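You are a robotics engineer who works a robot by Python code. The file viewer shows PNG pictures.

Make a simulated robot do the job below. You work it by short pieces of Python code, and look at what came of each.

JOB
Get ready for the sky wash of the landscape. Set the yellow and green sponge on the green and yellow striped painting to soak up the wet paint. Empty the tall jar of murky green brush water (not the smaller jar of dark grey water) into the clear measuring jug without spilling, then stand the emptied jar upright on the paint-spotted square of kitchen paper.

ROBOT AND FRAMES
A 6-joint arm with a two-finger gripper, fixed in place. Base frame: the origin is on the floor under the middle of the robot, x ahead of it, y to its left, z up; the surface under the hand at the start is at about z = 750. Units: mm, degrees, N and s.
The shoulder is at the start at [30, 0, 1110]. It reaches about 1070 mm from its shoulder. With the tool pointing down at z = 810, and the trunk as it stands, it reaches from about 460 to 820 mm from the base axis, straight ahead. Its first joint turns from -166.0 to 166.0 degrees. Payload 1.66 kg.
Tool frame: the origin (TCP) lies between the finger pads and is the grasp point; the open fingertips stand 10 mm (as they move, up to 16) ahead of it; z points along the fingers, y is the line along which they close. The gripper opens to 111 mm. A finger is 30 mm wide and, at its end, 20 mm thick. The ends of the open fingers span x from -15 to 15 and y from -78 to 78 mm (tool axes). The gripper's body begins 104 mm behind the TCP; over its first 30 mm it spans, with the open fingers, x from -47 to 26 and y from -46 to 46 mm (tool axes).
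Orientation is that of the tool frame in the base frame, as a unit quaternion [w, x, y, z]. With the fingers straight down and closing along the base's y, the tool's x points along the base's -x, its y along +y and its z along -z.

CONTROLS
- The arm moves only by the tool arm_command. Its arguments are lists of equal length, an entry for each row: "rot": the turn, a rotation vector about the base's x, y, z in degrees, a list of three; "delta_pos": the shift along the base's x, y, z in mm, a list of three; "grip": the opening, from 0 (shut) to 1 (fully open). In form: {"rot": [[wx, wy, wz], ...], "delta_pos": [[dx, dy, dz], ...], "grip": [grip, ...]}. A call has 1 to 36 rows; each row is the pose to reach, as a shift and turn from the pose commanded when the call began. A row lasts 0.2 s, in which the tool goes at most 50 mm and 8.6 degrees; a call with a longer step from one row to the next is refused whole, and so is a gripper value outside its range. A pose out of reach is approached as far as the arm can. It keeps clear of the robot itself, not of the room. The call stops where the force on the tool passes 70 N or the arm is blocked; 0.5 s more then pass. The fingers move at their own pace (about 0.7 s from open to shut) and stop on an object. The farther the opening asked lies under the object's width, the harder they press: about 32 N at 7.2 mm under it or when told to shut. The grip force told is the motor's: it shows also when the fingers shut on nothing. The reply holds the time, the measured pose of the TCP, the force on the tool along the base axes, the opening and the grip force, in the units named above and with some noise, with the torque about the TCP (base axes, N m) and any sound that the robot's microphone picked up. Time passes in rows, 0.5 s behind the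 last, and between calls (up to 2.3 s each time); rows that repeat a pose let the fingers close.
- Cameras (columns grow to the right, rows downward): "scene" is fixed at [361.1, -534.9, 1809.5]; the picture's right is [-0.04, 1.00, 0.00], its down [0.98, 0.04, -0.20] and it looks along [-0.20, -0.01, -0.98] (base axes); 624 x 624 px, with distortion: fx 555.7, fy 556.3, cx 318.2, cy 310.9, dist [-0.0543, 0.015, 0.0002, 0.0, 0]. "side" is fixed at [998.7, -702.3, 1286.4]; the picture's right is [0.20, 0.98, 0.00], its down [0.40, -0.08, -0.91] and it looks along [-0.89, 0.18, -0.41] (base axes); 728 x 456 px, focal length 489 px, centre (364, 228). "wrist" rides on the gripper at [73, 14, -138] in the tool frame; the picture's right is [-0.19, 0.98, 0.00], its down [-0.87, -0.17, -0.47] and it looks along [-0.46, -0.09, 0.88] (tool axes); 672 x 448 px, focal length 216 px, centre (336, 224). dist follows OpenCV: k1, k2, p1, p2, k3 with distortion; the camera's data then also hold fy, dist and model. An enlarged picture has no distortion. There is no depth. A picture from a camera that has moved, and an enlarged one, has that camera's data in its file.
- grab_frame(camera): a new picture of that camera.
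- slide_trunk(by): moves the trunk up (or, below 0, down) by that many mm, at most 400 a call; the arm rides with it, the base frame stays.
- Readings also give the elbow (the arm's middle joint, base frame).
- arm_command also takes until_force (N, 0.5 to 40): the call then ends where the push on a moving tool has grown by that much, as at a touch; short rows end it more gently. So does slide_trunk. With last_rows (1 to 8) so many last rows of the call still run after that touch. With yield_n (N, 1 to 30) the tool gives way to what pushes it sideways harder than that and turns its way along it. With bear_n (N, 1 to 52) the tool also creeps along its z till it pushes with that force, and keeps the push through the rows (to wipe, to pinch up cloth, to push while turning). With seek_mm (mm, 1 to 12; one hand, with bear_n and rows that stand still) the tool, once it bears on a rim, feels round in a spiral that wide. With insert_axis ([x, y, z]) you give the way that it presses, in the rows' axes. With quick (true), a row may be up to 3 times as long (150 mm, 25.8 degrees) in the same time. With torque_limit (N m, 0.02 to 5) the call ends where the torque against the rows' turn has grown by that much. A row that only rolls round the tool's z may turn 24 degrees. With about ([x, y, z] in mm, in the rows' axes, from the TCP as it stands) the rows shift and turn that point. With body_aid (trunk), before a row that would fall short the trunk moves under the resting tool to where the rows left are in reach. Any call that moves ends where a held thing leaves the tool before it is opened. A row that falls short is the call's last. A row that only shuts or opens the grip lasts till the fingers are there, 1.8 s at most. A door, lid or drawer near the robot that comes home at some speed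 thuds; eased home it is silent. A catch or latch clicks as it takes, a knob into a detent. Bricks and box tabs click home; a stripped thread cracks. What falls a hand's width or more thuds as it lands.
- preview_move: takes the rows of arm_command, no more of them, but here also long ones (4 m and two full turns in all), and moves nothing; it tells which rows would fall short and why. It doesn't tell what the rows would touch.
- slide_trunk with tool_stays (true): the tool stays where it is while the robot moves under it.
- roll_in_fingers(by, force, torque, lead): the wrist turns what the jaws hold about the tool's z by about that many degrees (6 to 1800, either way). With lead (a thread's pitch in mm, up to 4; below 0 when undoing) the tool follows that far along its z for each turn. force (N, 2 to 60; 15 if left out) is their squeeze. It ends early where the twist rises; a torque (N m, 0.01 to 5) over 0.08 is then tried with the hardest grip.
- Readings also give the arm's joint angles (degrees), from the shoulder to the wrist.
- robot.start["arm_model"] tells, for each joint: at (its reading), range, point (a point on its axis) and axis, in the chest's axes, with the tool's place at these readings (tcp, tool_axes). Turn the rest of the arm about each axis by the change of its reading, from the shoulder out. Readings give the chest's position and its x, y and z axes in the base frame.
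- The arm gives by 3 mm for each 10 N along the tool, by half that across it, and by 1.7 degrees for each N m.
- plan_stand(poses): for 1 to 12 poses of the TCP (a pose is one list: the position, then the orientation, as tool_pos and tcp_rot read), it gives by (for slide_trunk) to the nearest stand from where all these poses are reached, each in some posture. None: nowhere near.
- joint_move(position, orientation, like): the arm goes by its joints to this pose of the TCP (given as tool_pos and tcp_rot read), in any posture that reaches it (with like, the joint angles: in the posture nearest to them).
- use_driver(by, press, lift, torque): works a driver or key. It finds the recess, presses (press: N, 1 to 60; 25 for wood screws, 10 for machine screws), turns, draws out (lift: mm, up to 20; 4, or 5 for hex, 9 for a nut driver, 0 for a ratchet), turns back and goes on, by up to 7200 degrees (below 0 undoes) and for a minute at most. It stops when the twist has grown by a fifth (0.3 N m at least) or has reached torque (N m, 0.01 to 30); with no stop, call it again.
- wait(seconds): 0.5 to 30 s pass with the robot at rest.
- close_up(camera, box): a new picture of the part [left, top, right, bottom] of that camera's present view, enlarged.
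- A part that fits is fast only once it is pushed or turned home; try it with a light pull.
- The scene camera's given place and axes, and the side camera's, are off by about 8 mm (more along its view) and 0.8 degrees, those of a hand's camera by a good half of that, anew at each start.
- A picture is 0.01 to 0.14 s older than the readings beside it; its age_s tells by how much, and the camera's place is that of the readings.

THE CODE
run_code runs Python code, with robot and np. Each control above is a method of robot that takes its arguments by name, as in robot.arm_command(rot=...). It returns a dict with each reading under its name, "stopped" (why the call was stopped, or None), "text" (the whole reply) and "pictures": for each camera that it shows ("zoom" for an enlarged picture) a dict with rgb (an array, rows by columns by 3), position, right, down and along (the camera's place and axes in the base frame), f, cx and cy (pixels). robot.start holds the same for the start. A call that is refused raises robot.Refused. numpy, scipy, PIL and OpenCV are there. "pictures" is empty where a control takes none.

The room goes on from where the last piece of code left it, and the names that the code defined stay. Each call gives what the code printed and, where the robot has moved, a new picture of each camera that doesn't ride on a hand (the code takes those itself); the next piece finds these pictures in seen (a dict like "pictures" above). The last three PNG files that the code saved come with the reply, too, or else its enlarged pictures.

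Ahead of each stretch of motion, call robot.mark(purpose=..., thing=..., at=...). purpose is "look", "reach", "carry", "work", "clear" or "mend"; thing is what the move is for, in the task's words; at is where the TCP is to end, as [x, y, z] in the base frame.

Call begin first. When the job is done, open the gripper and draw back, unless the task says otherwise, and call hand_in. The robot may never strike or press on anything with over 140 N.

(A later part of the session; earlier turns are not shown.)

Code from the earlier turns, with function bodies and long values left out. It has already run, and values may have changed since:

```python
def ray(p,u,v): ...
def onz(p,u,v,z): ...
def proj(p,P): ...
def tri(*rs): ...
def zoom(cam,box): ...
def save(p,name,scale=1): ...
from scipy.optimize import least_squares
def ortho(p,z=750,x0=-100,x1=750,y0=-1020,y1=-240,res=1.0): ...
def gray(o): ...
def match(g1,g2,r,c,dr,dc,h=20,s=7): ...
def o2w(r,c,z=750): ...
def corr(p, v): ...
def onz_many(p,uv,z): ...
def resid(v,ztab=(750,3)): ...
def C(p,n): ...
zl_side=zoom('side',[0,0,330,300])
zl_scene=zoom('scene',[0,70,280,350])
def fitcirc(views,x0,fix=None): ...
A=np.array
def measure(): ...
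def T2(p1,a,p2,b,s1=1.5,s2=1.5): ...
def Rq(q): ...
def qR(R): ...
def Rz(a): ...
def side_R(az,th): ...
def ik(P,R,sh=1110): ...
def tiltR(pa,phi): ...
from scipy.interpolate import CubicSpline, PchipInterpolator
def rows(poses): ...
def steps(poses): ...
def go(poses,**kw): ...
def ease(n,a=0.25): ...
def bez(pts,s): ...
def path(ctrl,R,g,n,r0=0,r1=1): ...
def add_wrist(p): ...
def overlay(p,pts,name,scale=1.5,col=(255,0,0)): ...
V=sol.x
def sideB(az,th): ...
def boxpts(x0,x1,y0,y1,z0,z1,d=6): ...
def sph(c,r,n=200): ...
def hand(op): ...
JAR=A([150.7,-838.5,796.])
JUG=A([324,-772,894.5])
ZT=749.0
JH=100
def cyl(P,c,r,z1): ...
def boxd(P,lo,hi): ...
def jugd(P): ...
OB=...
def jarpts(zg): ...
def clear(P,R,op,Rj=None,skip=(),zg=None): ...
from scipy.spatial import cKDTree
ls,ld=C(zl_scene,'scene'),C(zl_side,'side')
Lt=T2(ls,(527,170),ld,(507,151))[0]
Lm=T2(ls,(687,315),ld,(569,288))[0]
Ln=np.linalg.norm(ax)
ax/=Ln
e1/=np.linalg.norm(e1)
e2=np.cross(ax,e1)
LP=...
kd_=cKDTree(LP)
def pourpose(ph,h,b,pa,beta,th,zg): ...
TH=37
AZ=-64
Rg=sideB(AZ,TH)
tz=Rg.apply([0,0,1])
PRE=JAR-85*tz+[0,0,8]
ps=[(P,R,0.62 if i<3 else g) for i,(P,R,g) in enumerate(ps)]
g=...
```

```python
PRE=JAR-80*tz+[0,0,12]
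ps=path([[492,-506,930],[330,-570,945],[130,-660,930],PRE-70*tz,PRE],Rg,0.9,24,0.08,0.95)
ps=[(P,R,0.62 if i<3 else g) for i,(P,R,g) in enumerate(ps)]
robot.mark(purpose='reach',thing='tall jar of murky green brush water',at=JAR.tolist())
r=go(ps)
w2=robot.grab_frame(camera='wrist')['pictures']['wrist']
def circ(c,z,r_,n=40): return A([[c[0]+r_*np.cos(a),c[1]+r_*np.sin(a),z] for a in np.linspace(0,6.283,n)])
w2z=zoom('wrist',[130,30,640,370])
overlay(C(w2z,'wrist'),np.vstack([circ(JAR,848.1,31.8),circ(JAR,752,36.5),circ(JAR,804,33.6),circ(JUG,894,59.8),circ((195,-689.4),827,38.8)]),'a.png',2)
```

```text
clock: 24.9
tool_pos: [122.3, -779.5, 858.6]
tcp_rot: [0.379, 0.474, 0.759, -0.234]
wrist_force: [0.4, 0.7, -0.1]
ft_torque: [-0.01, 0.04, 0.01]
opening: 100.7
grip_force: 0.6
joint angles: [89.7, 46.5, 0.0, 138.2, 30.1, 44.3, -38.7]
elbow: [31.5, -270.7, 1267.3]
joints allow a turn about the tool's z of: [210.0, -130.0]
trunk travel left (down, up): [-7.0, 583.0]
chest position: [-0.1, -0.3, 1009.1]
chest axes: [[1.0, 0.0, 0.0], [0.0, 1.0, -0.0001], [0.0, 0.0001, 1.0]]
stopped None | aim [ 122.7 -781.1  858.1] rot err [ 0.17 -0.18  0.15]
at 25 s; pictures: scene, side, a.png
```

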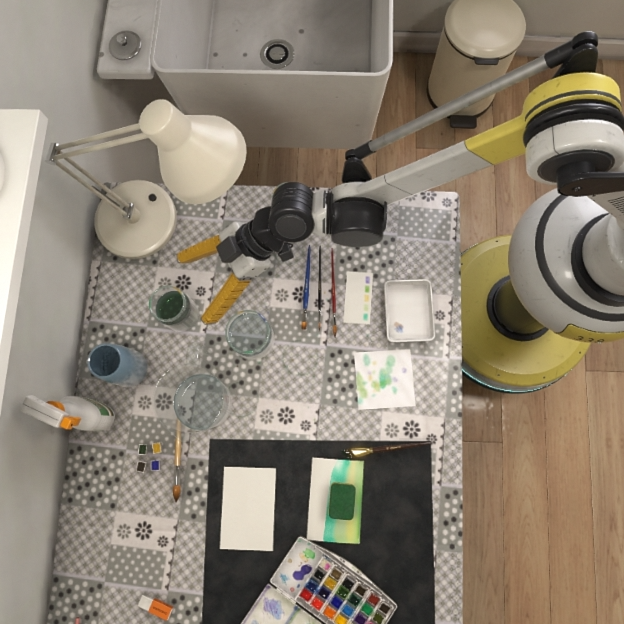

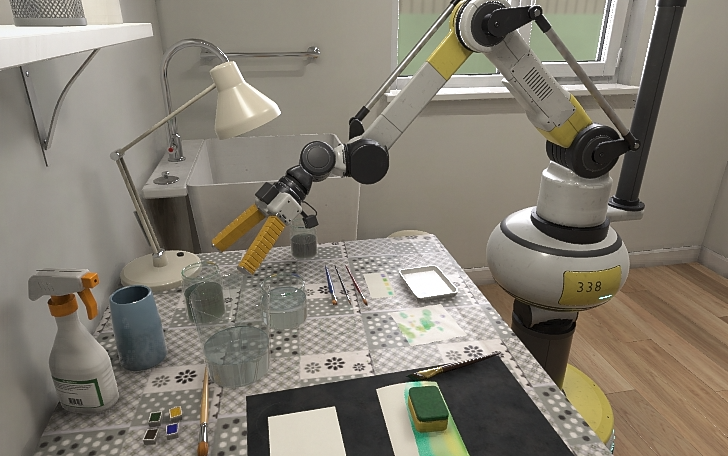

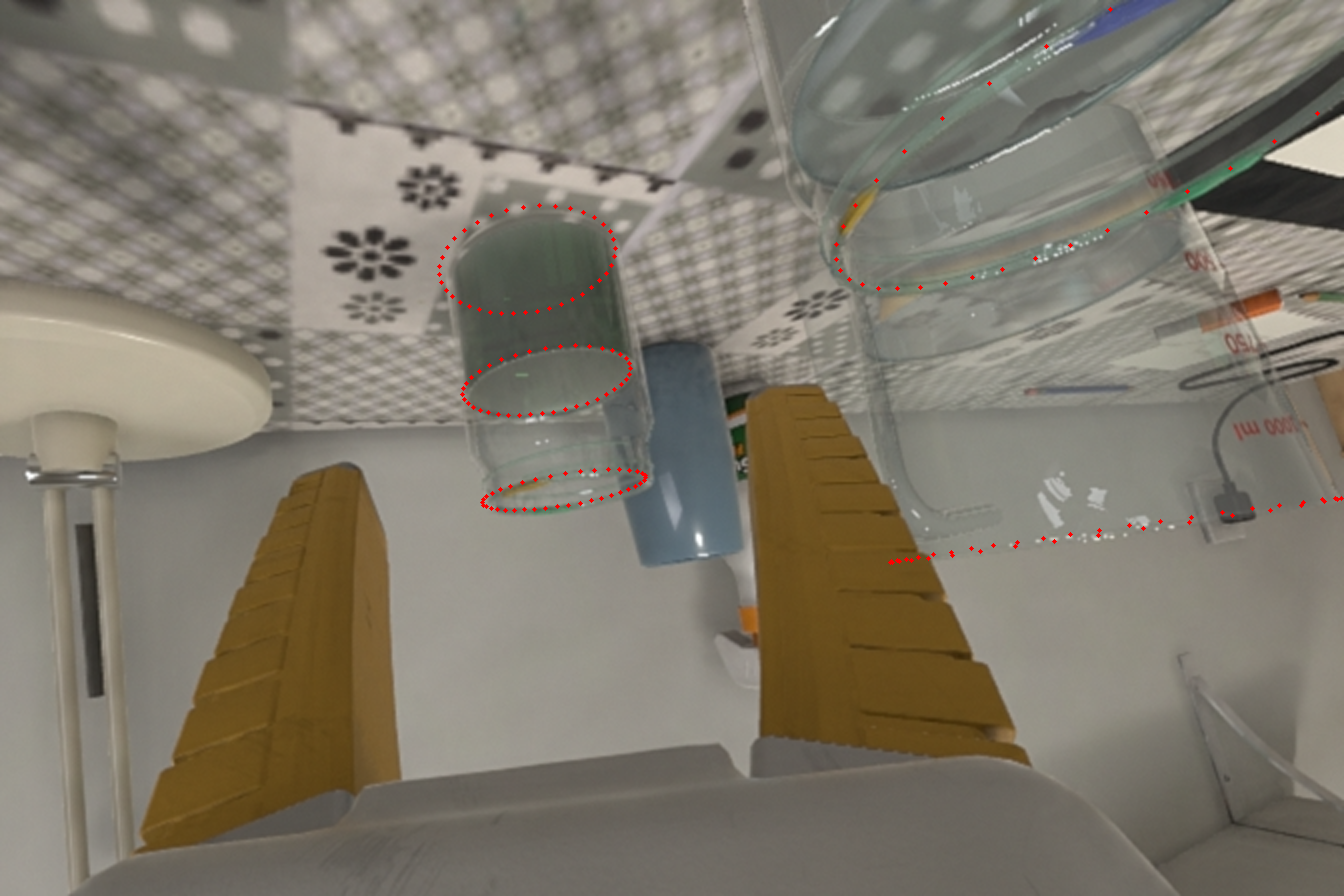

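```python
try:
    add_wrist(zoom('wrist',[60,0,450,260])); sol=least_squares(resid,V); V=sol.x; print(V[:19].round(2))
except Exception as e: print(e)
M=measure()
JAR[:2]=(M['jar_rim'][:2]*2+M['jar_water'][:2])/3; print(JAR)
assert np.linalg.norm(JAR[:2]-[150.7,-838.5])<4
hd=Rz(AZ).apply([1,0,0]); G=JAR+4*hd
robot.mark(purpose='reach',thing='tall jar of murky green brush water',at=G.tolist())
ps=path([G],Rg,0.86,9)
ps+=[(G,Rg,0.72),(G,Rg,0.55),(G,Rg,0.55)]
r=go(ps)
w3z=zoom('wrist',[130,30,640,370]); save(w3z,'a.png',2); save(zoom('scene',[120,230,300,410]),'b.png',1.5); save(zoom('side',[150,200,330,340]),'c.png',1.5)
```

```text
25 [ 2.61766034 -2.53019649  0.        ] [0.37590221 0.69461956 0.        ]
[ 7.230e+00  9.600e-01 -2.326e+01  8.300e-01 -1.430e+00 -6.000e-02
  2.530e+00 -2.780e+00  2.140e+00  4.000e-01 -1.400e-01 -1.200e-01
 -3.130e+00  7.920e+00 -3.260e+00 -1.400e-01 -8.000e-02 -3.800e-01
  7.522e+02]
jar_rim (array([ 151.9, -838. ,  851.3,   31.8]), np.float64(0.7))
jar_water (array([ 151.2, -839.2,  807.1,   33.6]), np.float64(1.9))
jar_base (array([ 150.6, -838.7,  754. ,   36.1]), np.float64(1.3))
jug_rim (array([ 324.9, -771.5,  897.1,   59.8]), np.float64(0.8))
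jug_water (array([ 325.2, -771.5,  802.5,   51. ]), np.float64(0.8))
clear_rim (array([ 195.9, -689.2,  830.3,   38.7]), np.float64(1.9))
vase_rim (array([ 265.9, -928.3,  878. ,   32.3]), np.float64(2.7))
[ 151.66666667 -838.4         798.        ]
clock: 28.3
tool_pos: [153.7, -841.6, 798.1]
tcp_rot: [0.38, 0.473, 0.76, -0.232]
wrist_force: [-0.8, -1.1, -0.7]
mean force: [-0.11, 0.23, 0.11]
ft_torque: [0.0, -0.1, -0.02]
opening: 73.1
grip_force: 30.6
joint angles: [87.0, 59.8, 0.0, 135.8, 27.8, 43.0, -35.3]
elbow: [45.0, -322.1, 1197.0]
joints allow a turn about the tool's z of: [200.0, -130.0]
trunk travel left (down, up): [-7.0, 583.0]
chest position: [-0.1, -0.4, 1009.1]
chest axes: [[1.0, 0.0, 0.0], [0.0, 1.0, 0.0001], [0.0, -0.0001, 1.0]]
stopped None | aim [ 153.4 -842.   798. ] rot err [ 0.27 -0.3   0.4 ]
at 28 s; pictures: scene, side, a.png, b.png, c.png
```

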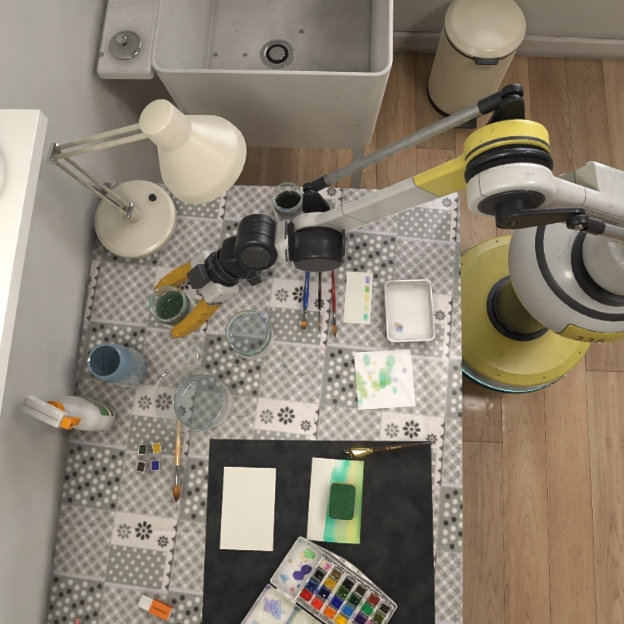

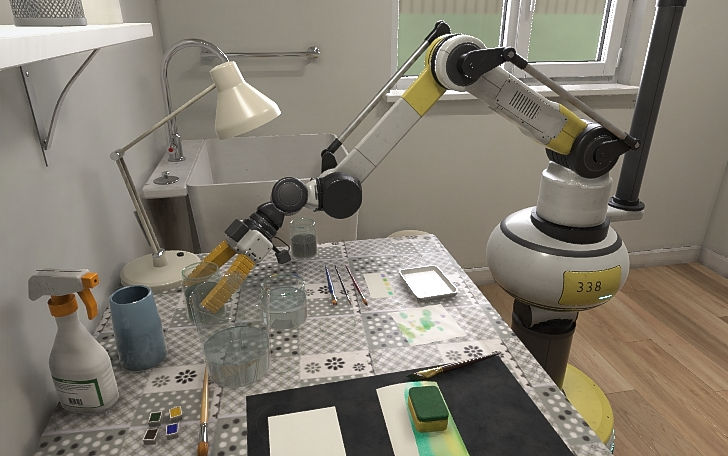

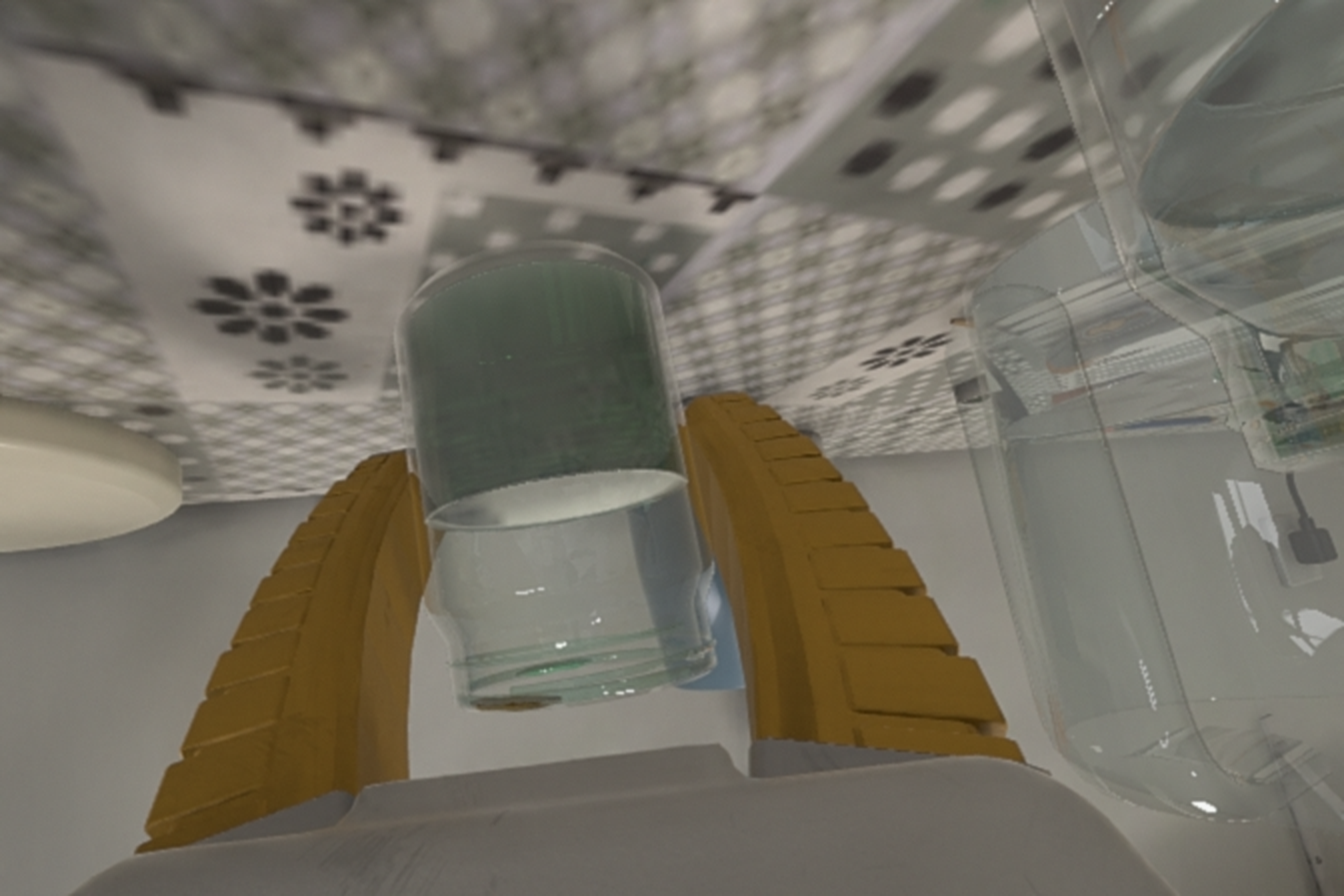

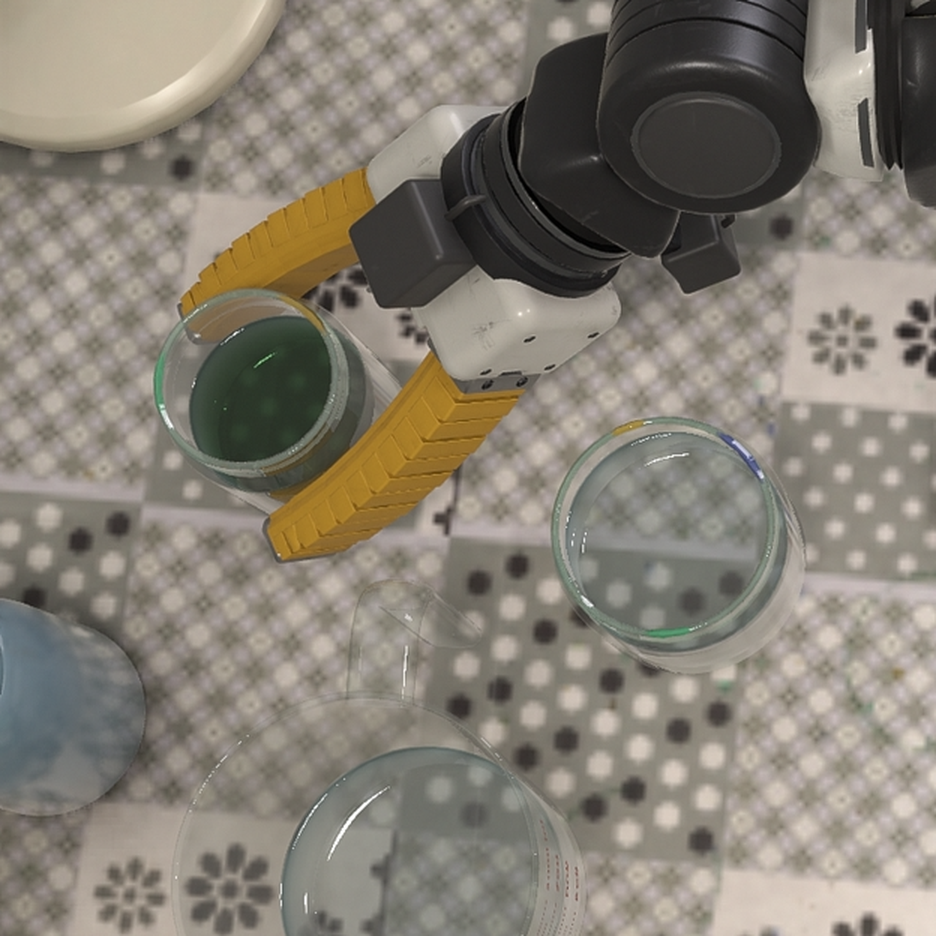

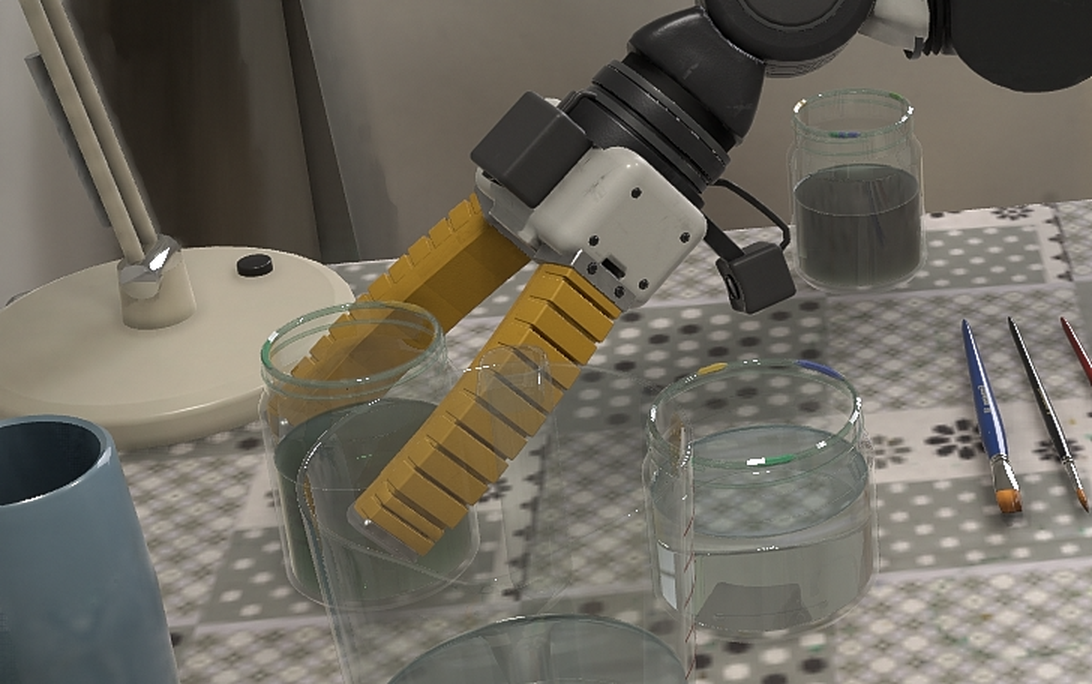

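```python
ZT=750.5; JUG=A([324.6,-771.7,896.5]); PA=35; PSI=71; GJ=0.55
OB['clear']=lambda P:cyl(P,(195.5,-689.4),44,831)
off=G-JAR
def tool(Pj,Rj): return (Pj+Rj.apply(off),Rj*Rg,GJ)
def jclear(Pj,Rj,skip=('jar',)):
    P,R,_=tool(Pj,Rj); pts=np.vstack([R.apply(hand(76))+P,Rj.apply(jarpts(798))+Pj])
    return sorted([(round(float(f(pts).min()),1),k) for k,f in OB.items() if k not in skip])[:3]
def pourJ(ph,h=None,b=None):
    h=float(PchipInterpolator([35,45,56,65,75,90,105,125],[84,73,58,49,41,30,21,17])(ph)) if h is None else h
    b=np.interp(ph,[35,52,90,125],[36,22,20,12]) if b is None else b
    Rt=tiltR(PA,ph); d=Rz(PA).apply([1,0,0])
    return JUG-b*d+[0,0,h]-Rt.apply(d*31+[0,0,851-798]),Rt*Rz(PSI)
P1,R1=pourJ(42)
lift=[]
for s in ease(26,0.3):
    Pj=bez([JAR,JAR+[0,0,95],JAR+[8,-2,140],P1+[-25,-6,4],P1],s)
    ph=bez([0,0,4,34,42],s); psi=bez([0,-6,-28,35,PSI],s)
    lift.append((Pj,tiltR(PA,ph)*Rz(psi)))
    t=tool(*lift[-1]); k=ik(t[0],t[1],1009)
    print(Pj.round(),round(float(ph)),jclear(*lift[-1]),k[0].round(),k[1].round())
print(steps([tool(*j) for j in lift]))
pour=[pourJ(ph) for ph in(50,56,62,70,80,90,100,112,125)]
for j in pour: t=tool(*j); print(j[0].round(),jclear(*j),ik(t[0],t[1],1009)[0].round())
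print(robot.preview_move(**rows([tool(*j) for j in lift+pour]))['text'])
```

```text
[ 152. -838.  799.] 0 [(1.3, 'table'), (20.6, 'clear'), (29.8, 'handle')] [ 87.  60. 136.  27.  43. -35.] [  66. -663.  950.]
[ 152. -838.  803.] 0 [(5.3, 'table'), (22.5, 'clear'), (29.8, 'handle')] [ 87.  59. 136.  27.  42. -34.] [  67. -662.  954.]
[ 152. -838.  810.] 0 [(11.7, 'table'), (26.6, 'clear'), (29.6, 'handle')] [ 87.  58. 135.  26.  42. -34.] [  69. -661.  960.]
[ 152. -838.  818.] 0 [(20.4, 'table'), (29.3, 'handle'), (33.2, 'clear')] [ 86.  57. 135.  25.  42. -32.] [  71. -660.  969.]
[ 152. -838.  829.] 0 [(28.8, 'handle'), (31.0, 'table'), (35.3, 'clear')] [ 86.  56. 134.  24.  41. -31.] [  75. -659.  979.]
[ 153. -838.  842.] 1 [(27.8, 'handle'), (38.2, 'clear'), (39.9, 'lamp')] [ 86.  55. 133.  22.  40. -28.] [  80. -657.  991.]
[ 154. -838.  855.] 1 [(26.2, 'handle'), (31.5, 'lamp'), (43.9, 'clear')] [ 85.  53. 132.  19.  39. -26.] [  87. -654. 1005.]
[ 156. -838.  869.] 2 [(23.7, 'handle'), (27.7, 'lamp'), (51.4, 'clear')] [ 84.  51. 131.  17.  38. -23.] [  94. -651. 1018.]
[ 159. -838.  883.] 3 [(20.5, 'handle'), (24.2, 'lamp'), (53.7, 'vase')] [ 84.  50. 130.  14.  37. -22.] [ 102. -649. 1030.]
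[ 163. -838.  895.] 5 [(17.3, 'handle'), (24.2, 'lamp'), (53.6, 'jug')] [ 83.  49. 129.  13.  37. -22.] [ 108. -646. 1040.]
[ 168. -837.  906.] 7 [(16.1, 'handle'), (25.9, 'lamp'), (49.6, 'jug')] [ 83.  48. 128.  12.  36. -24.] [ 113. -644. 1049.]
[ 173. -837.  916.] 10 [(16.8, 'handle'), (25.9, 'lamp'), (45.2, 'jug')] [ 82.  47. 127.  13.  36. -28.] [ 116. -643. 1057.]
[ 180. -836.  924.] 13 [(18.2, 'handle'), (24.0, 'lamp'), (40.1, 'jug')] [ 82.  46. 126.  15.  36. -34.] [ 117. -643. 1065.]
[ 187. -835.  931.] 16 [(19.0, 'handle'), (21.0, 'lamp'), (34.2, 'jug')] [ 82.  46. 125.  18.  37. -41.] [ 117. -646. 1073.]
[ 195. -833.  938.] 19 [(17.7, 'lamp'), (18.6, 'handle'), (28.6, 'jug')] [ 82.  45. 123.  21.  39. -50.] [ 116. -650. 1083.]
[ 203. -832.  943.] 23 [(13.4, 'lamp'), (16.9, 'handle'), (23.7, 'jug')] [ 83.  45. 121.  24.  42. -59.] [ 116. -658. 1094.]
[ 212. -831.  947.] 26 [(12.2, 'lamp'), (14.3, 'handle'), (20.2, 'jug')] [ 83.  46. 118.  25.  46. -68.] [ 117. -670. 1108.]
[ 221. -829.  951.] 30 [(11.2, 'handle'), (14.9, 'lamp'), (18.5, 'jug')] [ 82.  47. 114.  25.  50. -76.] [ 121. -684. 1123.]
[ 229. -827.  953.] 33 [(10.8, 'handle'), (18.5, 'jug'), (24.1, 'lamp')] [ 82.  49. 110.  24.  55. -82.] [ 129. -701. 1139.]
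[ 236. -826.  954.] 36 [(12.8, 'handle'), (19.2, 'jug'), (37.1, 'lamp')] [ 81.  51. 105.  22.  60. -87.] [ 139. -717. 1153.]
[ 241. -825.  955.] 38 [(15.0, 'handle'), (20.5, 'jug'), (41.1, 'vase')] [ 81.  54. 101.  21.  64. -91.] [ 149. -731. 1163.]
[ 246. -824.  955.] 40 [(17.0, 'handle'), (21.9, 'jug'), (41.2, 'vase')] [ 80.  56.  98.  19.  67. -93.] [ 159. -743. 1171.]
[ 248. -823.  955.] 41 [(18.6, 'handle'), (23.2, 'jug'), (41.3, 'vase')] [ 80.  59.  95.  18.  70. -95.] [ 167. -752. 1176.]
[ 250. -823.  955.] 42 [(19.7, 'handle'), (23.1, 'jug'), (41.1, 'vase')] [ 79.  61.  92.  17.  72. -96.] [ 172. -758. 1179.]
[ 252. -823.  954.] 42 [(20.4, 'handle'), (22.3, 'jug'), (41.1, 'vase')] [ 79.  62.  91.  16.  73. -97.] [ 175. -762. 1181.]
[ 252. -823.  954.] 42 [(20.6, 'handle'), (22.1, 'jug'), (41.0, 'vase')] [ 79.  62.  90.  16.  73. -97.] [ 177. -763. 1182.]
(np.float64(14.483219788613912), np.float64(9.192908457801263))
[ 256. -820.  952.] [(17.2, 'handle'), (17.5, 'jug'), (41.4, 'vase')] [ 77.  58.  94.   8.  69. -95.]
[ 257. -819.  951.] [(13.5, 'jug'), (15.1, 'handle'), (40.9, 'vase')] [ 75.  56.  97.   2.  67. -94.]
[ 257. -819.  951.] [(12.4, 'handle'), (13.3, 'jug'), (42.2, 'vase')] [ 73.  55.  99.  -5.  65. -92.]
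[ 258. -818.  952.] [(10.8, 'handle'), (15.7, 'jug'), (45.7, 'vase')] [ 71.  53. 102. -14.  63. -89.]
[ 261. -816.  955.] [(10.8, 'handle'), (19.0, 'jug'), (52.4, 'vase')] [ 68.  52. 105. -25.  62. -85.]
[ 265. -814.  958.] [(12.1, 'handle'), (21.9, 'jug'), (60.5, 'vase')] [ 65.  52. 109. -37.  62. -81.]
[ 272. -809.  960.] [(14.5, 'handle'), (23.2, 'jug'), (63.5, 'spout')] [ 62.  52. 113. -48.  63. -77.]
[ 282. -802.  964.] [(21.5, 'handle'), (27.0, 'jug'), (57.3, 'spout')] [ 59.  54. 117. -62.  64. -74.]
[ 294. -793.  969.] [(31.8, 'handle'), (32.9, 'jug'), (50.9, 'spout')] [ 56.  58. 122. -75.  67. -73.]
every row is in reach
at 28 s; pictures: scene, side
```

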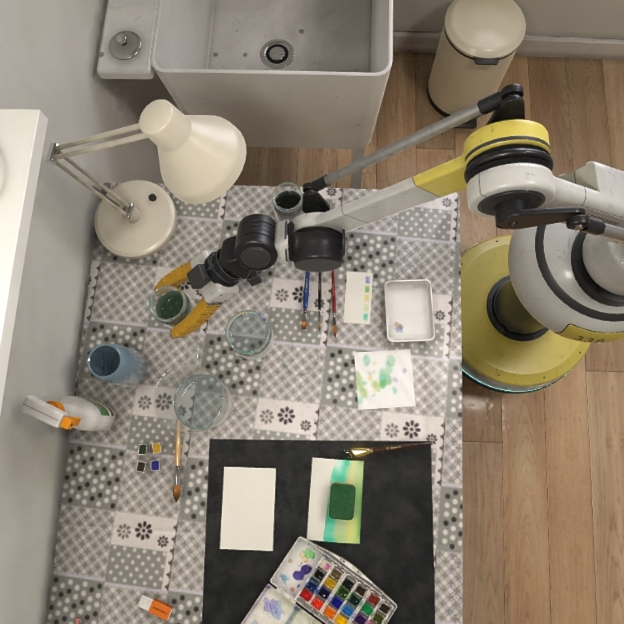

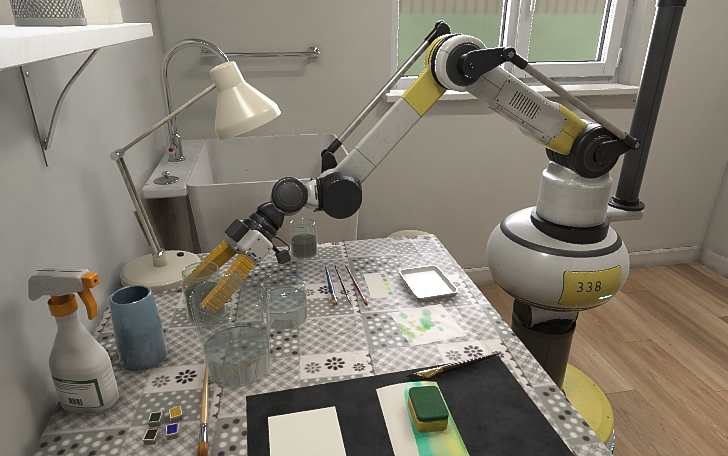

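```python
def pourJ(ph,h=None,b=None):
    h=float(PchipInterpolator([35,45,56,65,75,90,105,125],[90,77,61,51,42,31,21,17])(ph)) if h is None else h
    b=np.interp(ph,[35,52,90,125],[32,21,20,12]) if b is None else b
    psi=float(PchipInterpolator([35,42,56,70,125],[42,51,64,69,69])(ph))
    Rt=tiltR(PA,ph); d=Rz(PA).apply([1,0,0])
    return JUG-b*d+[0,0,h]-Rt.apply(d*31+[0,0,851-798]),Rt*Rz(psi)
P1,R1=pourJ(42)
lift=[]
for s in ease(28,0.3):
    Pj=bez([JAR,JAR+[0,0,85],JAR+[8,-6,150],P1+[-30,-10,0],P1],s)
    ph=bez([0,0,6,32,42],s); psi=bez([0,-8,-38,8,51],s)
    lift.append((Pj,tiltR(PA,ph)*Rz(psi)))
    t=tool(*lift[-1]); k=ik(t[0],t[1],1009)
    print(Pj.round(),round(float(ph)),jclear(*lift[-1]),k[0].round(),k[1].round())
print(steps([tool(*j) for j in lift]))
pour=[pourJ(ph) for ph in(50,56,62,70,80,90,100,112,125)]
for j in pour: t=tool(*j); print(j[0].round(),jclear(*j),ik(t[0],t[1],1009)[0].round())
```

```text
[ 152. -838.  799.] 0 [(1.0, 'table'), (20.4, 'clear'), (29.8, 'handle')] [ 87.  60. 136.  27.  43. -35.] [  66. -663.  949.]
[ 152. -838.  802.] 0 [(4.1, 'table'), (21.8, 'clear'), (29.7, 'handle')] [ 87.  59. 136.  27.  42. -34.] [  67. -662.  952.]
[ 152. -838.  807.] 0 [(9.2, 'table'), (24.6, 'clear'), (29.6, 'handle')] [ 87.  59. 135.  26.  42. -33.] [  69. -661.  958.]
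[ 152. -838.  814.] 0 [(16.2, 'table'), (29.3, 'handle'), (29.4, 'clear')] [ 86.  58. 135.  25.  42. -32.] [  72. -660.  964.]
[ 152. -839.  823.] 0 [(24.9, 'table'), (28.8, 'handle'), (31.9, 'clear')] [ 86.  57. 134.  23.  41. -30.] [  76. -658.  973.]
[ 152. -839.  834.] 0 [(27.9, 'handle'), (32.2, 'clear'), (35.3, 'table')] [ 85.  55. 134.  21.  40. -27.] [  82. -656.  984.]
[ 153. -839.  846.] 1 [(26.5, 'handle'), (34.9, 'clear'), (40.9, 'lamp')] [ 85.  54. 133.  17.  39. -23.] [  90. -653.  995.]
[ 155. -839.  859.] 2 [(24.2, 'handle'), (38.7, 'lamp'), (39.7, 'clear')] [ 84.  52. 132.  13.  38. -19.] [ 100. -650. 1007.]
[ 157. -839.  872.] 3 [(20.7, 'handle'), (37.9, 'lamp'), (47.2, 'clear')] [ 83.  51. 131.   9.  36. -14.] [ 111. -647. 1019.]
[ 160. -839.  885.] 4 [(16.9, 'handle'), (41.1, 'lamp'), (47.1, 'vase')] [ 82.  50. 130.   4.  35. -10.] [ 122. -643. 1030.]
[ 164. -839.  897.] 6 [(15.2, 'handle'), (45.8, 'lamp'), (47.5, 'vase')] [ 81.  48. 129.  -0.  35.  -6.] [ 133. -640. 1039.]
[ 168. -839.  908.] 8 [(18.0, 'handle'), (48.2, 'jug'), (50.0, 'vase')] [ 80.  48. 129.  -4.  34.  -4.] [ 142. -637. 1046.]
[ 173. -838.  917.] 10 [(22.3, 'handle'), (44.8, 'jug'), (51.4, 'vase')] [ 79.  47. 128.  -6.  33.  -4.] [ 149. -633. 1052.]
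[ 179. -838.  926.] 13 [(25.9, 'handle'), (41.5, 'jug'), (48.4, 'vase')] [ 79.  46. 128.  -7.  32.  -6.] [ 155. -631. 1057.]
[ 186. -837.  933.] 16 [(28.1, 'handle'), (38.0, 'jug'), (45.4, 'vase')] [ 78.  45. 127.  -6.  31. -10.] [ 158. -628. 1062.]
[ 193. -836.  940.] 19 [(28.9, 'handle'), (34.1, 'jug'), (43.3, 'vase')] [ 78.  45. 127.  -4.  31. -16.] [ 160. -627. 1067.]
[ 201. -834.  945.] 22 [(28.5, 'handle'), (29.6, 'jug'), (42.3, 'vase')] [ 78.  44. 126.  -0.  31. -25.] [ 160. -627. 1073.]
[ 209. -833.  949.] 25 [(24.5, 'jug'), (27.0, 'handle'), (41.8, 'vase')] [ 78.  44. 125.   4.  32. -35.] [ 158. -630. 1080.]
[ 217. -831.  953.] 28 [(19.3, 'jug'), (24.4, 'handle'), (41.9, 'vase')] [ 79.  44. 123.   9.  34. -46.] [ 157. -635. 1090.]
[ 226. -829.  955.] 32 [(15.2, 'jug'), (21.1, 'handle'), (42.4, 'vase')] [ 79.  44. 121.  13.  37. -56.] [ 156. -643. 1101.]
[ 233. -827.  957.] 34 [(13.0, 'jug'), (17.7, 'handle'), (43.0, 'vase')] [ 79.  44. 118.  16.  41. -64.] [ 157. -652. 1113.]
[ 239. -826.  958.] 37 [(12.3, 'jug'), (14.3, 'handle'), (43.5, 'vase')] [ 79.  45. 116.  17.  45. -71.] [ 159. -663. 1125.]
[ 244. -824.  958.] 38 [(12.4, 'jug'), (12.8, 'handle'), (44.1, 'vase')] [ 79.  46. 113.  17.  48. -75.] [ 162. -673. 1135.]
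[ 248. -823.  959.] 40 [(12.9, 'handle'), (12.9, 'jug'), (44.5, 'vase')] [ 79.  47. 111.  17.  51. -79.] [ 165. -682. 1144.]
[ 251. -822.  959.] 41 [(13.5, 'jug'), (13.7, 'handle'), (44.9, 'vase')] [ 79.  48. 109.  17.  54. -82.] [ 169. -690. 1150.]
[ 253. -822.  959.] 42 [(14.2, 'jug'), (14.4, 'handle'), (45.3, 'vase')] [ 79.  48. 107.  16.  55. -83.] [ 171. -695. 1155.]
[ 254. -821.  959.] 42 [(14.6, 'jug'), (14.9, 'handle'), (45.3, 'vase')] [ 78.  49. 106.  16.  56. -84.] [ 173. -699. 1157.]
[ 254. -821.  959.] 42 [(14.8, 'jug'), (15.0, 'handle'), (45.4, 'vase')] [ 78.  49. 106.  16.  57. -85.] [ 174. -700. 1158.]
(np.float64(13.867862094461275), np.float64(7.837932928113793))
[ 257. -819.  956.] [(13.6, 'handle'), (13.6, 'jug'), (44.2, 'vase')] [ 76.  51. 103.   8.  60. -88.]
[ 257. -819.  954.] [(10.8, 'jug'), (13.2, 'handle'), (43.3, 'vase')] [ 75.  52. 102.   2.  62. -90.]
[ 257. -819.  953.] [(10.8, 'jug'), (12.3, 'handle'), (44.0, 'vase')] [ 73.  52. 102.  -5.  62. -89.]
[ 258. -818.  954.] [(10.9, 'handle'), (14.2, 'jug'), (46.9, 'vase')] [ 71.  52. 103. -14.  62. -88.]
[ 261. -816.  956.] [(10.3, 'handle'), (18.1, 'jug'), (53.1, 'vase')] [ 68.  51. 106. -25.  60. -84.]
[ 265. -814.  958.] [(11.7, 'handle'), (21.4, 'jug'), (61.5, 'vase')] [ 65.  51. 110. -37.  60. -80.]
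[ 272. -809.  960.] [(13.3, 'handle'), (22.3, 'jug'), (63.6, 'spout')] [ 62.  52. 114. -49.  61. -76.]
[ 282. -802.  964.] [(20.2, 'handle'), (25.8, 'jug'), (57.3, 'spout')] [ 59.  54. 119. -62.  63. -73.]
[ 294. -793.  969.] [(30.7, 'handle'), (31.7, 'jug'), (50.9, 'spout')] [ 57.  57. 123. -76.  65. -71.]
at 28 s; pictures: none, as the robot has not moved
```

```python
def liftJ(s):
    return bez([JAR,JAR+[0,0,85],JAR+[8,-6,150],P1+[-30,-10,0],P1],s),tiltR(PA,bez([0,0,6,32,42],s))*Rz(bez([0,-8,-38,8,51],s))
robot.mark(purpose='carry',thing='tall jar of murky green brush water',at=tool(P1,R1)[0].tolist())
r=go([tool(*liftJ(0.07*s)) for s in ease(5,0.4)])
def jar_over(r):
    Rt=Rq(r['tcp_rot']); Rj=Rt*Rg.inv(); Pj=A(r['tool_pos'])-Rj.apply(off)
    return Rj.apply(np.vstack([circ((0,0),850-798,31.8),circ((0,0),754-798,36.5)]))+Pj
w4z=zoom('wrist',[130,30,640,370])
save(np.hstack([w3z['rgb'][80:400,130:430],w4z['rgb'][80:400,130:430]]),'a.png',2)
```

```text
clock: 29.8
tool_pos: [154.4, -843.6, 822.3]
tcp_rot: [0.372, 0.493, 0.747, -0.245]
wrist_force: [-0.8, -0.3, -4.1]
ft_torque: [-0.02, 0.0, -0.01]
opening: 73.1
grip_force: 30.4
joint angles: [86.1, 56.9, 0.0, 134.4, 23.7, 41.1, -30.2]
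elbow: [50.1, -315.0, 1212.6]
joints allow a turn about the tool's z of: [200.0, -140.0]
trunk travel left (down, up): [-7.0, 583.0]
chest position: [-0.2, -0.6, 1009.1]
chest axes: [[1.0, 0.0, 0.0001], [0.0, 1.0, 0.0004], [-0.0001, -0.0004, 1.0]]
stopped None | aim [ 153.5 -842.2  821.2] rot err [ 0.2  -0.17 -0.07]
at 30 s; pictures: scene, side, a.png
```

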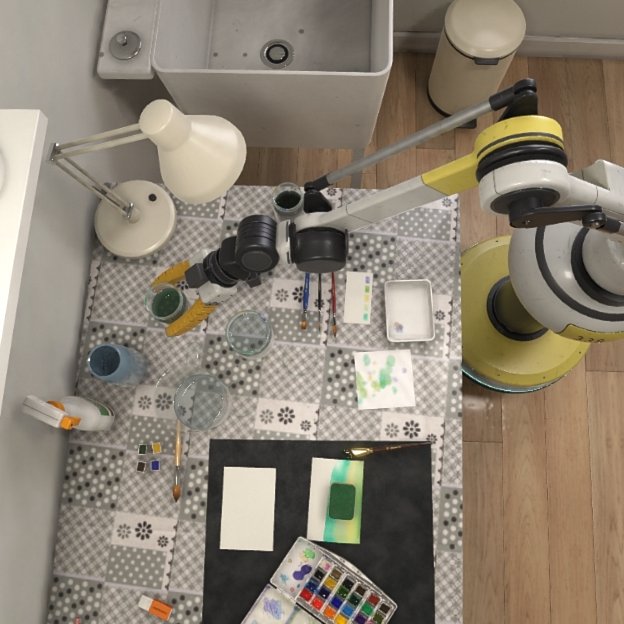

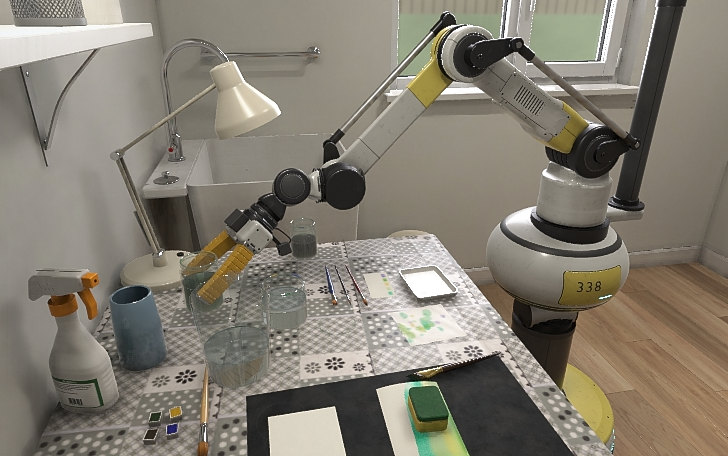

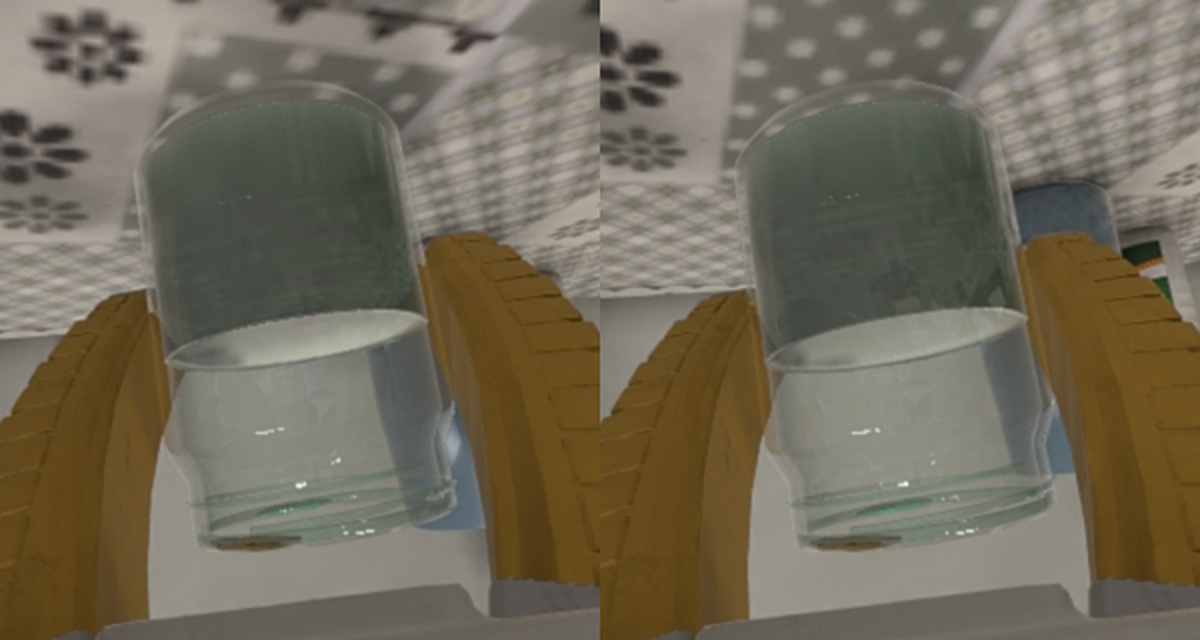

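```python
ps=[tool(*liftJ(0.07+0.93*s)) for s in ease(29,0.33)]
print(steps(ps))
r=go(ps)
def views(r):
    pts=np.vstack([jar_over(r),circ(JUG,896,59.8,60)])
    overlay(C(zoom('wrist',[100,0,640,400]),'wrist'),pts,'a.png',2)
    overlay(C(zoom('scene',[100,290,260,450]),'scene'),pts,'b.png',1.5)
    overlay(C(zoom('side',[140,200,310,400]),'side'),pts,'c.png',2)
views(r)
```

```text
(np.float64(11.76848598849282), np.float64(7.22457628337217))
clock: 36.0
tool_pos: [258.3, -821.7, 956.9]
tcp_rot: [0.173, -0.012, 0.951, -0.257]
wrist_force: [-0.4, 0.3, -4.2]
ft_torque: [0.01, -0.05, 0.02]
opening: 73.1
grip_force: 30.5
joint angles: [78.4, 49.1, 0.0, 106.0, 16.1, 57.1, -84.6]
elbow: [86.2, -276.4, 1255.8]
joints allow a turn about the tool's z of: [250.0, -80.0]
trunk travel left (down, up): [-7.0, 583.0]
chest position: [-0.0, -0.5, 1009.1]
chest axes: [[1.0, 0.0, -0.0001], [0.0, 1.0, 0.0003], [0.0001, -0.0003, 1.0]]
stopped None | aim [ 257.5 -822.3  957.1] rot err [0.31 0.12 0.1 ]
at 37 s; pictures: scene, side, a.png, b.png, c.png
```

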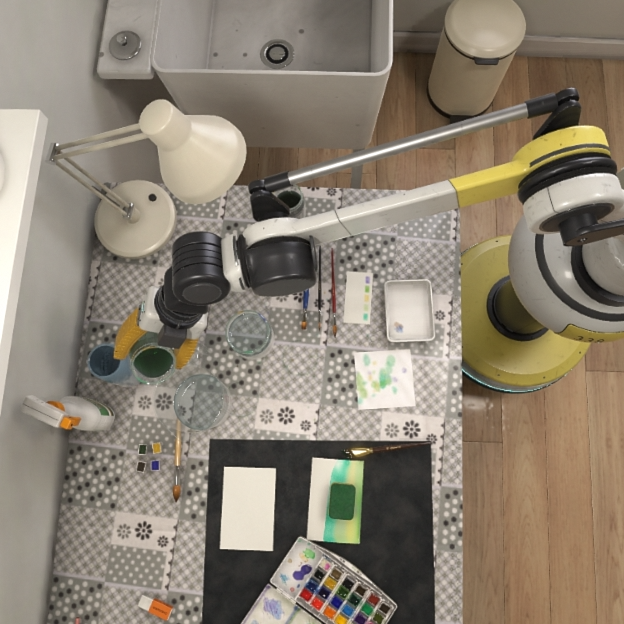

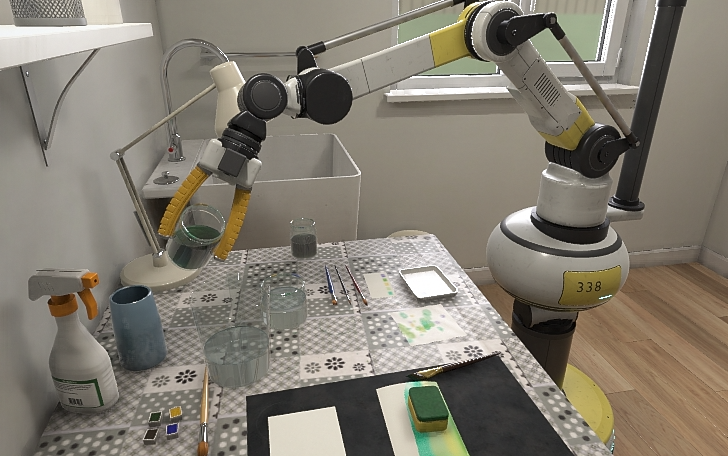

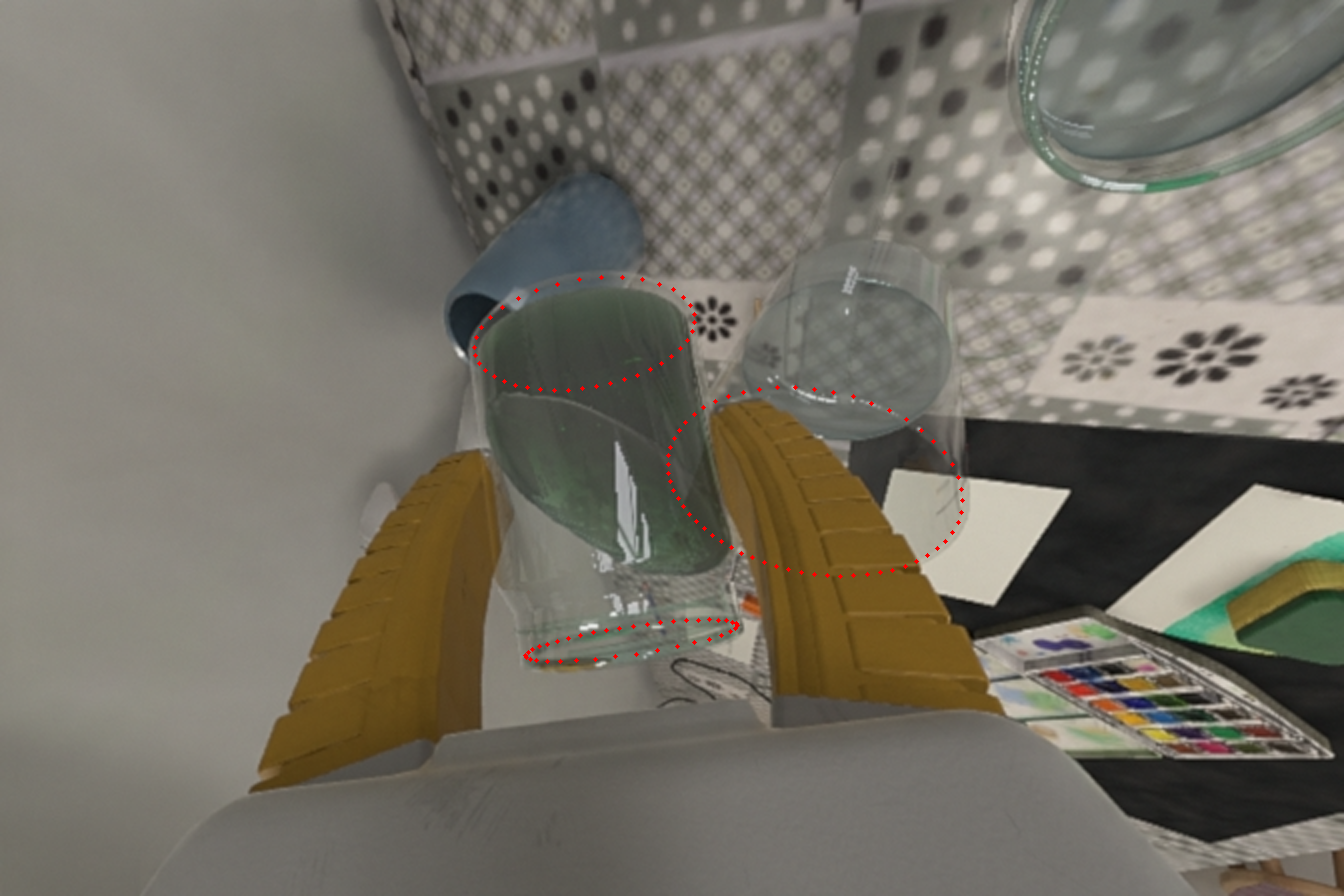

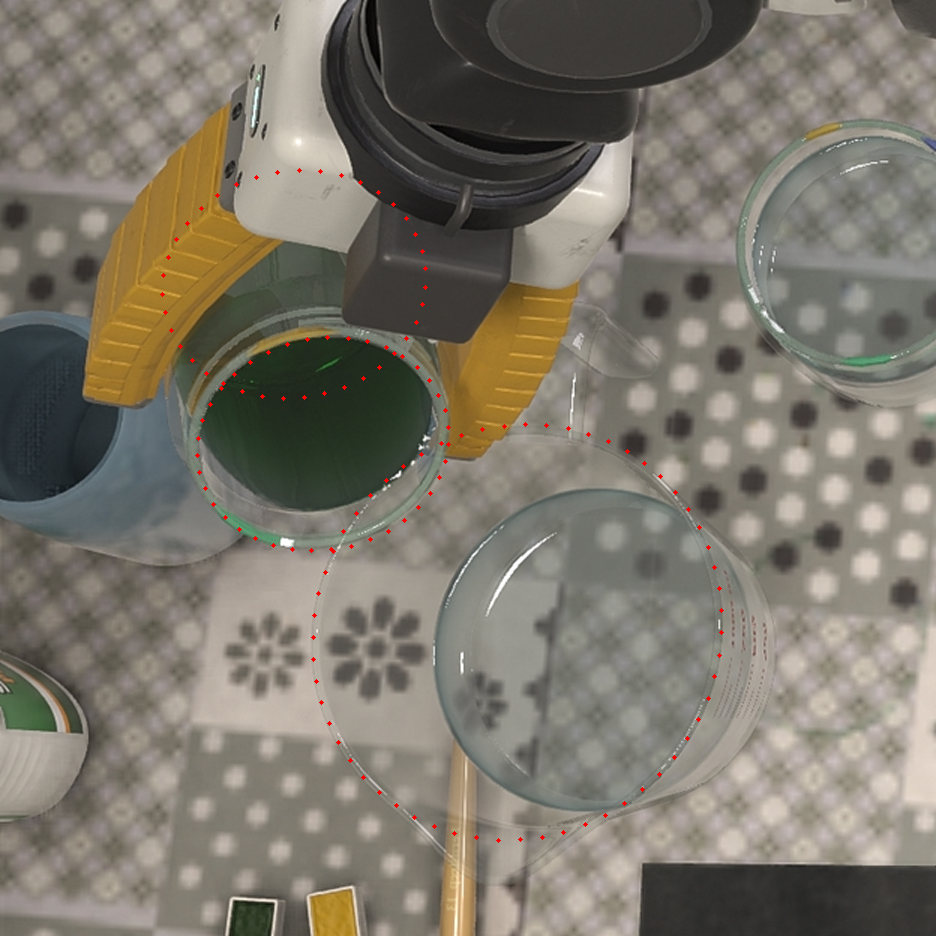

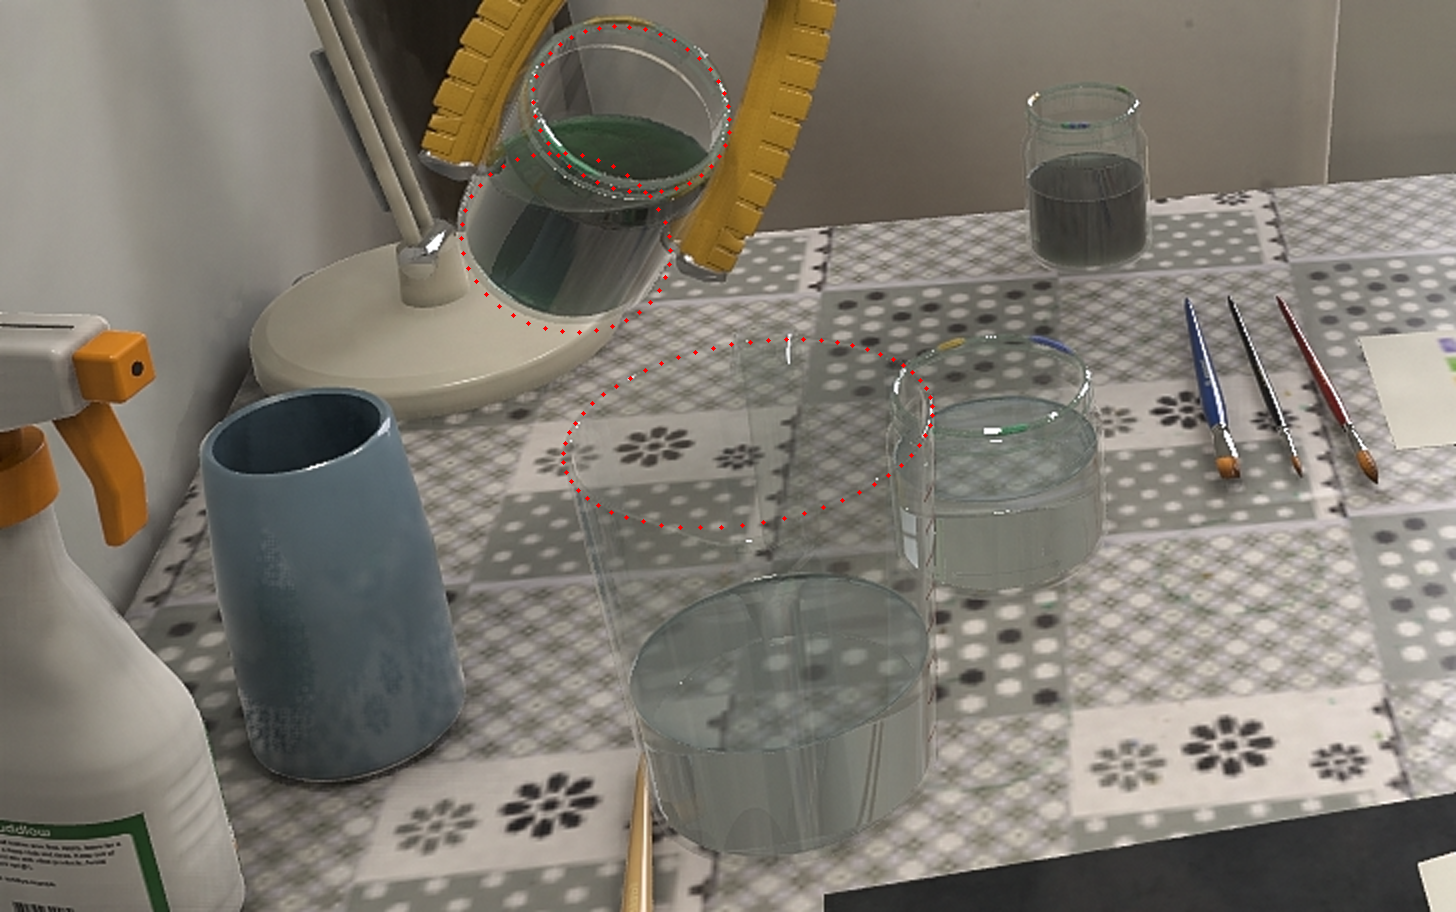

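```python
phs=PchipInterpolator([0,1,5,17,28,34,36],[42,44,55,72,92,116,122])(np.arange(1,37))
ps=[tool(*pourJ(p_)) for p_ in phs]
print(phs.round(1),steps(ps),min(jclear(*pourJ(p_))[0] for p_ in phs))
robot.mark(purpose='work',thing='pour the green brush water into the clear measuring jug',at=ps[-1][0].tolist())
r=go(ps)
save(zoom('wrist',[100,0,640,400]),'a.png',2); save(zoom('scene',[100,290,260,450]),'b.png',1.5); save(zoom('side',[140,200,310,400]),'c.png',2)
```

```text
[ 44.   46.6  49.6  52.6  55.   56.9  58.6  60.1  61.5  62.8  64.1  65.3
  66.5  67.8  69.1  70.5  72.   73.6  75.1  76.6  78.2  79.8  81.5  83.3
  85.2  87.3  89.5  92.   95.1  99.  103.4 108.  112.3 116.  119.1 122. ] (np.float64(4.66928233256797), np.float64(4.519616545357703)) (10.2, 'handle')
clock: 44.1
tool_pos: [290.4, -797.2, 965.4]
tcp_rot: [-0.445, -0.229, 0.762, -0.411]
wrist_force: [-0.2, 0.2, -2.4]
ft_torque: [-0.01, 0.02, -0.02]
opening: 73.1
grip_force: 30.4
joint angles: [57.0, 56.6, 0.0, 122.3, -72.9, 64.7, -71.5]
elbow: [198.7, -262.2, 1215.5]
joints allow a turn about the tool's z of: [240.0, -100.0]
trunk travel left (down, up): [-7.0, 583.0]
chest position: [-0.1, -0.4, 1009.1]
chest axes: [[1.0, 0.0, 0.0], [0.0, 1.0, 0.0001], [0.0, -0.0001, 1.0]]
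stopped None | aim [ 290.5 -798.   965.1] rot err [-0.02  0.14 -0.  ]
at 45 s; pictures: scene, side, a.png, b.png, c.png
```

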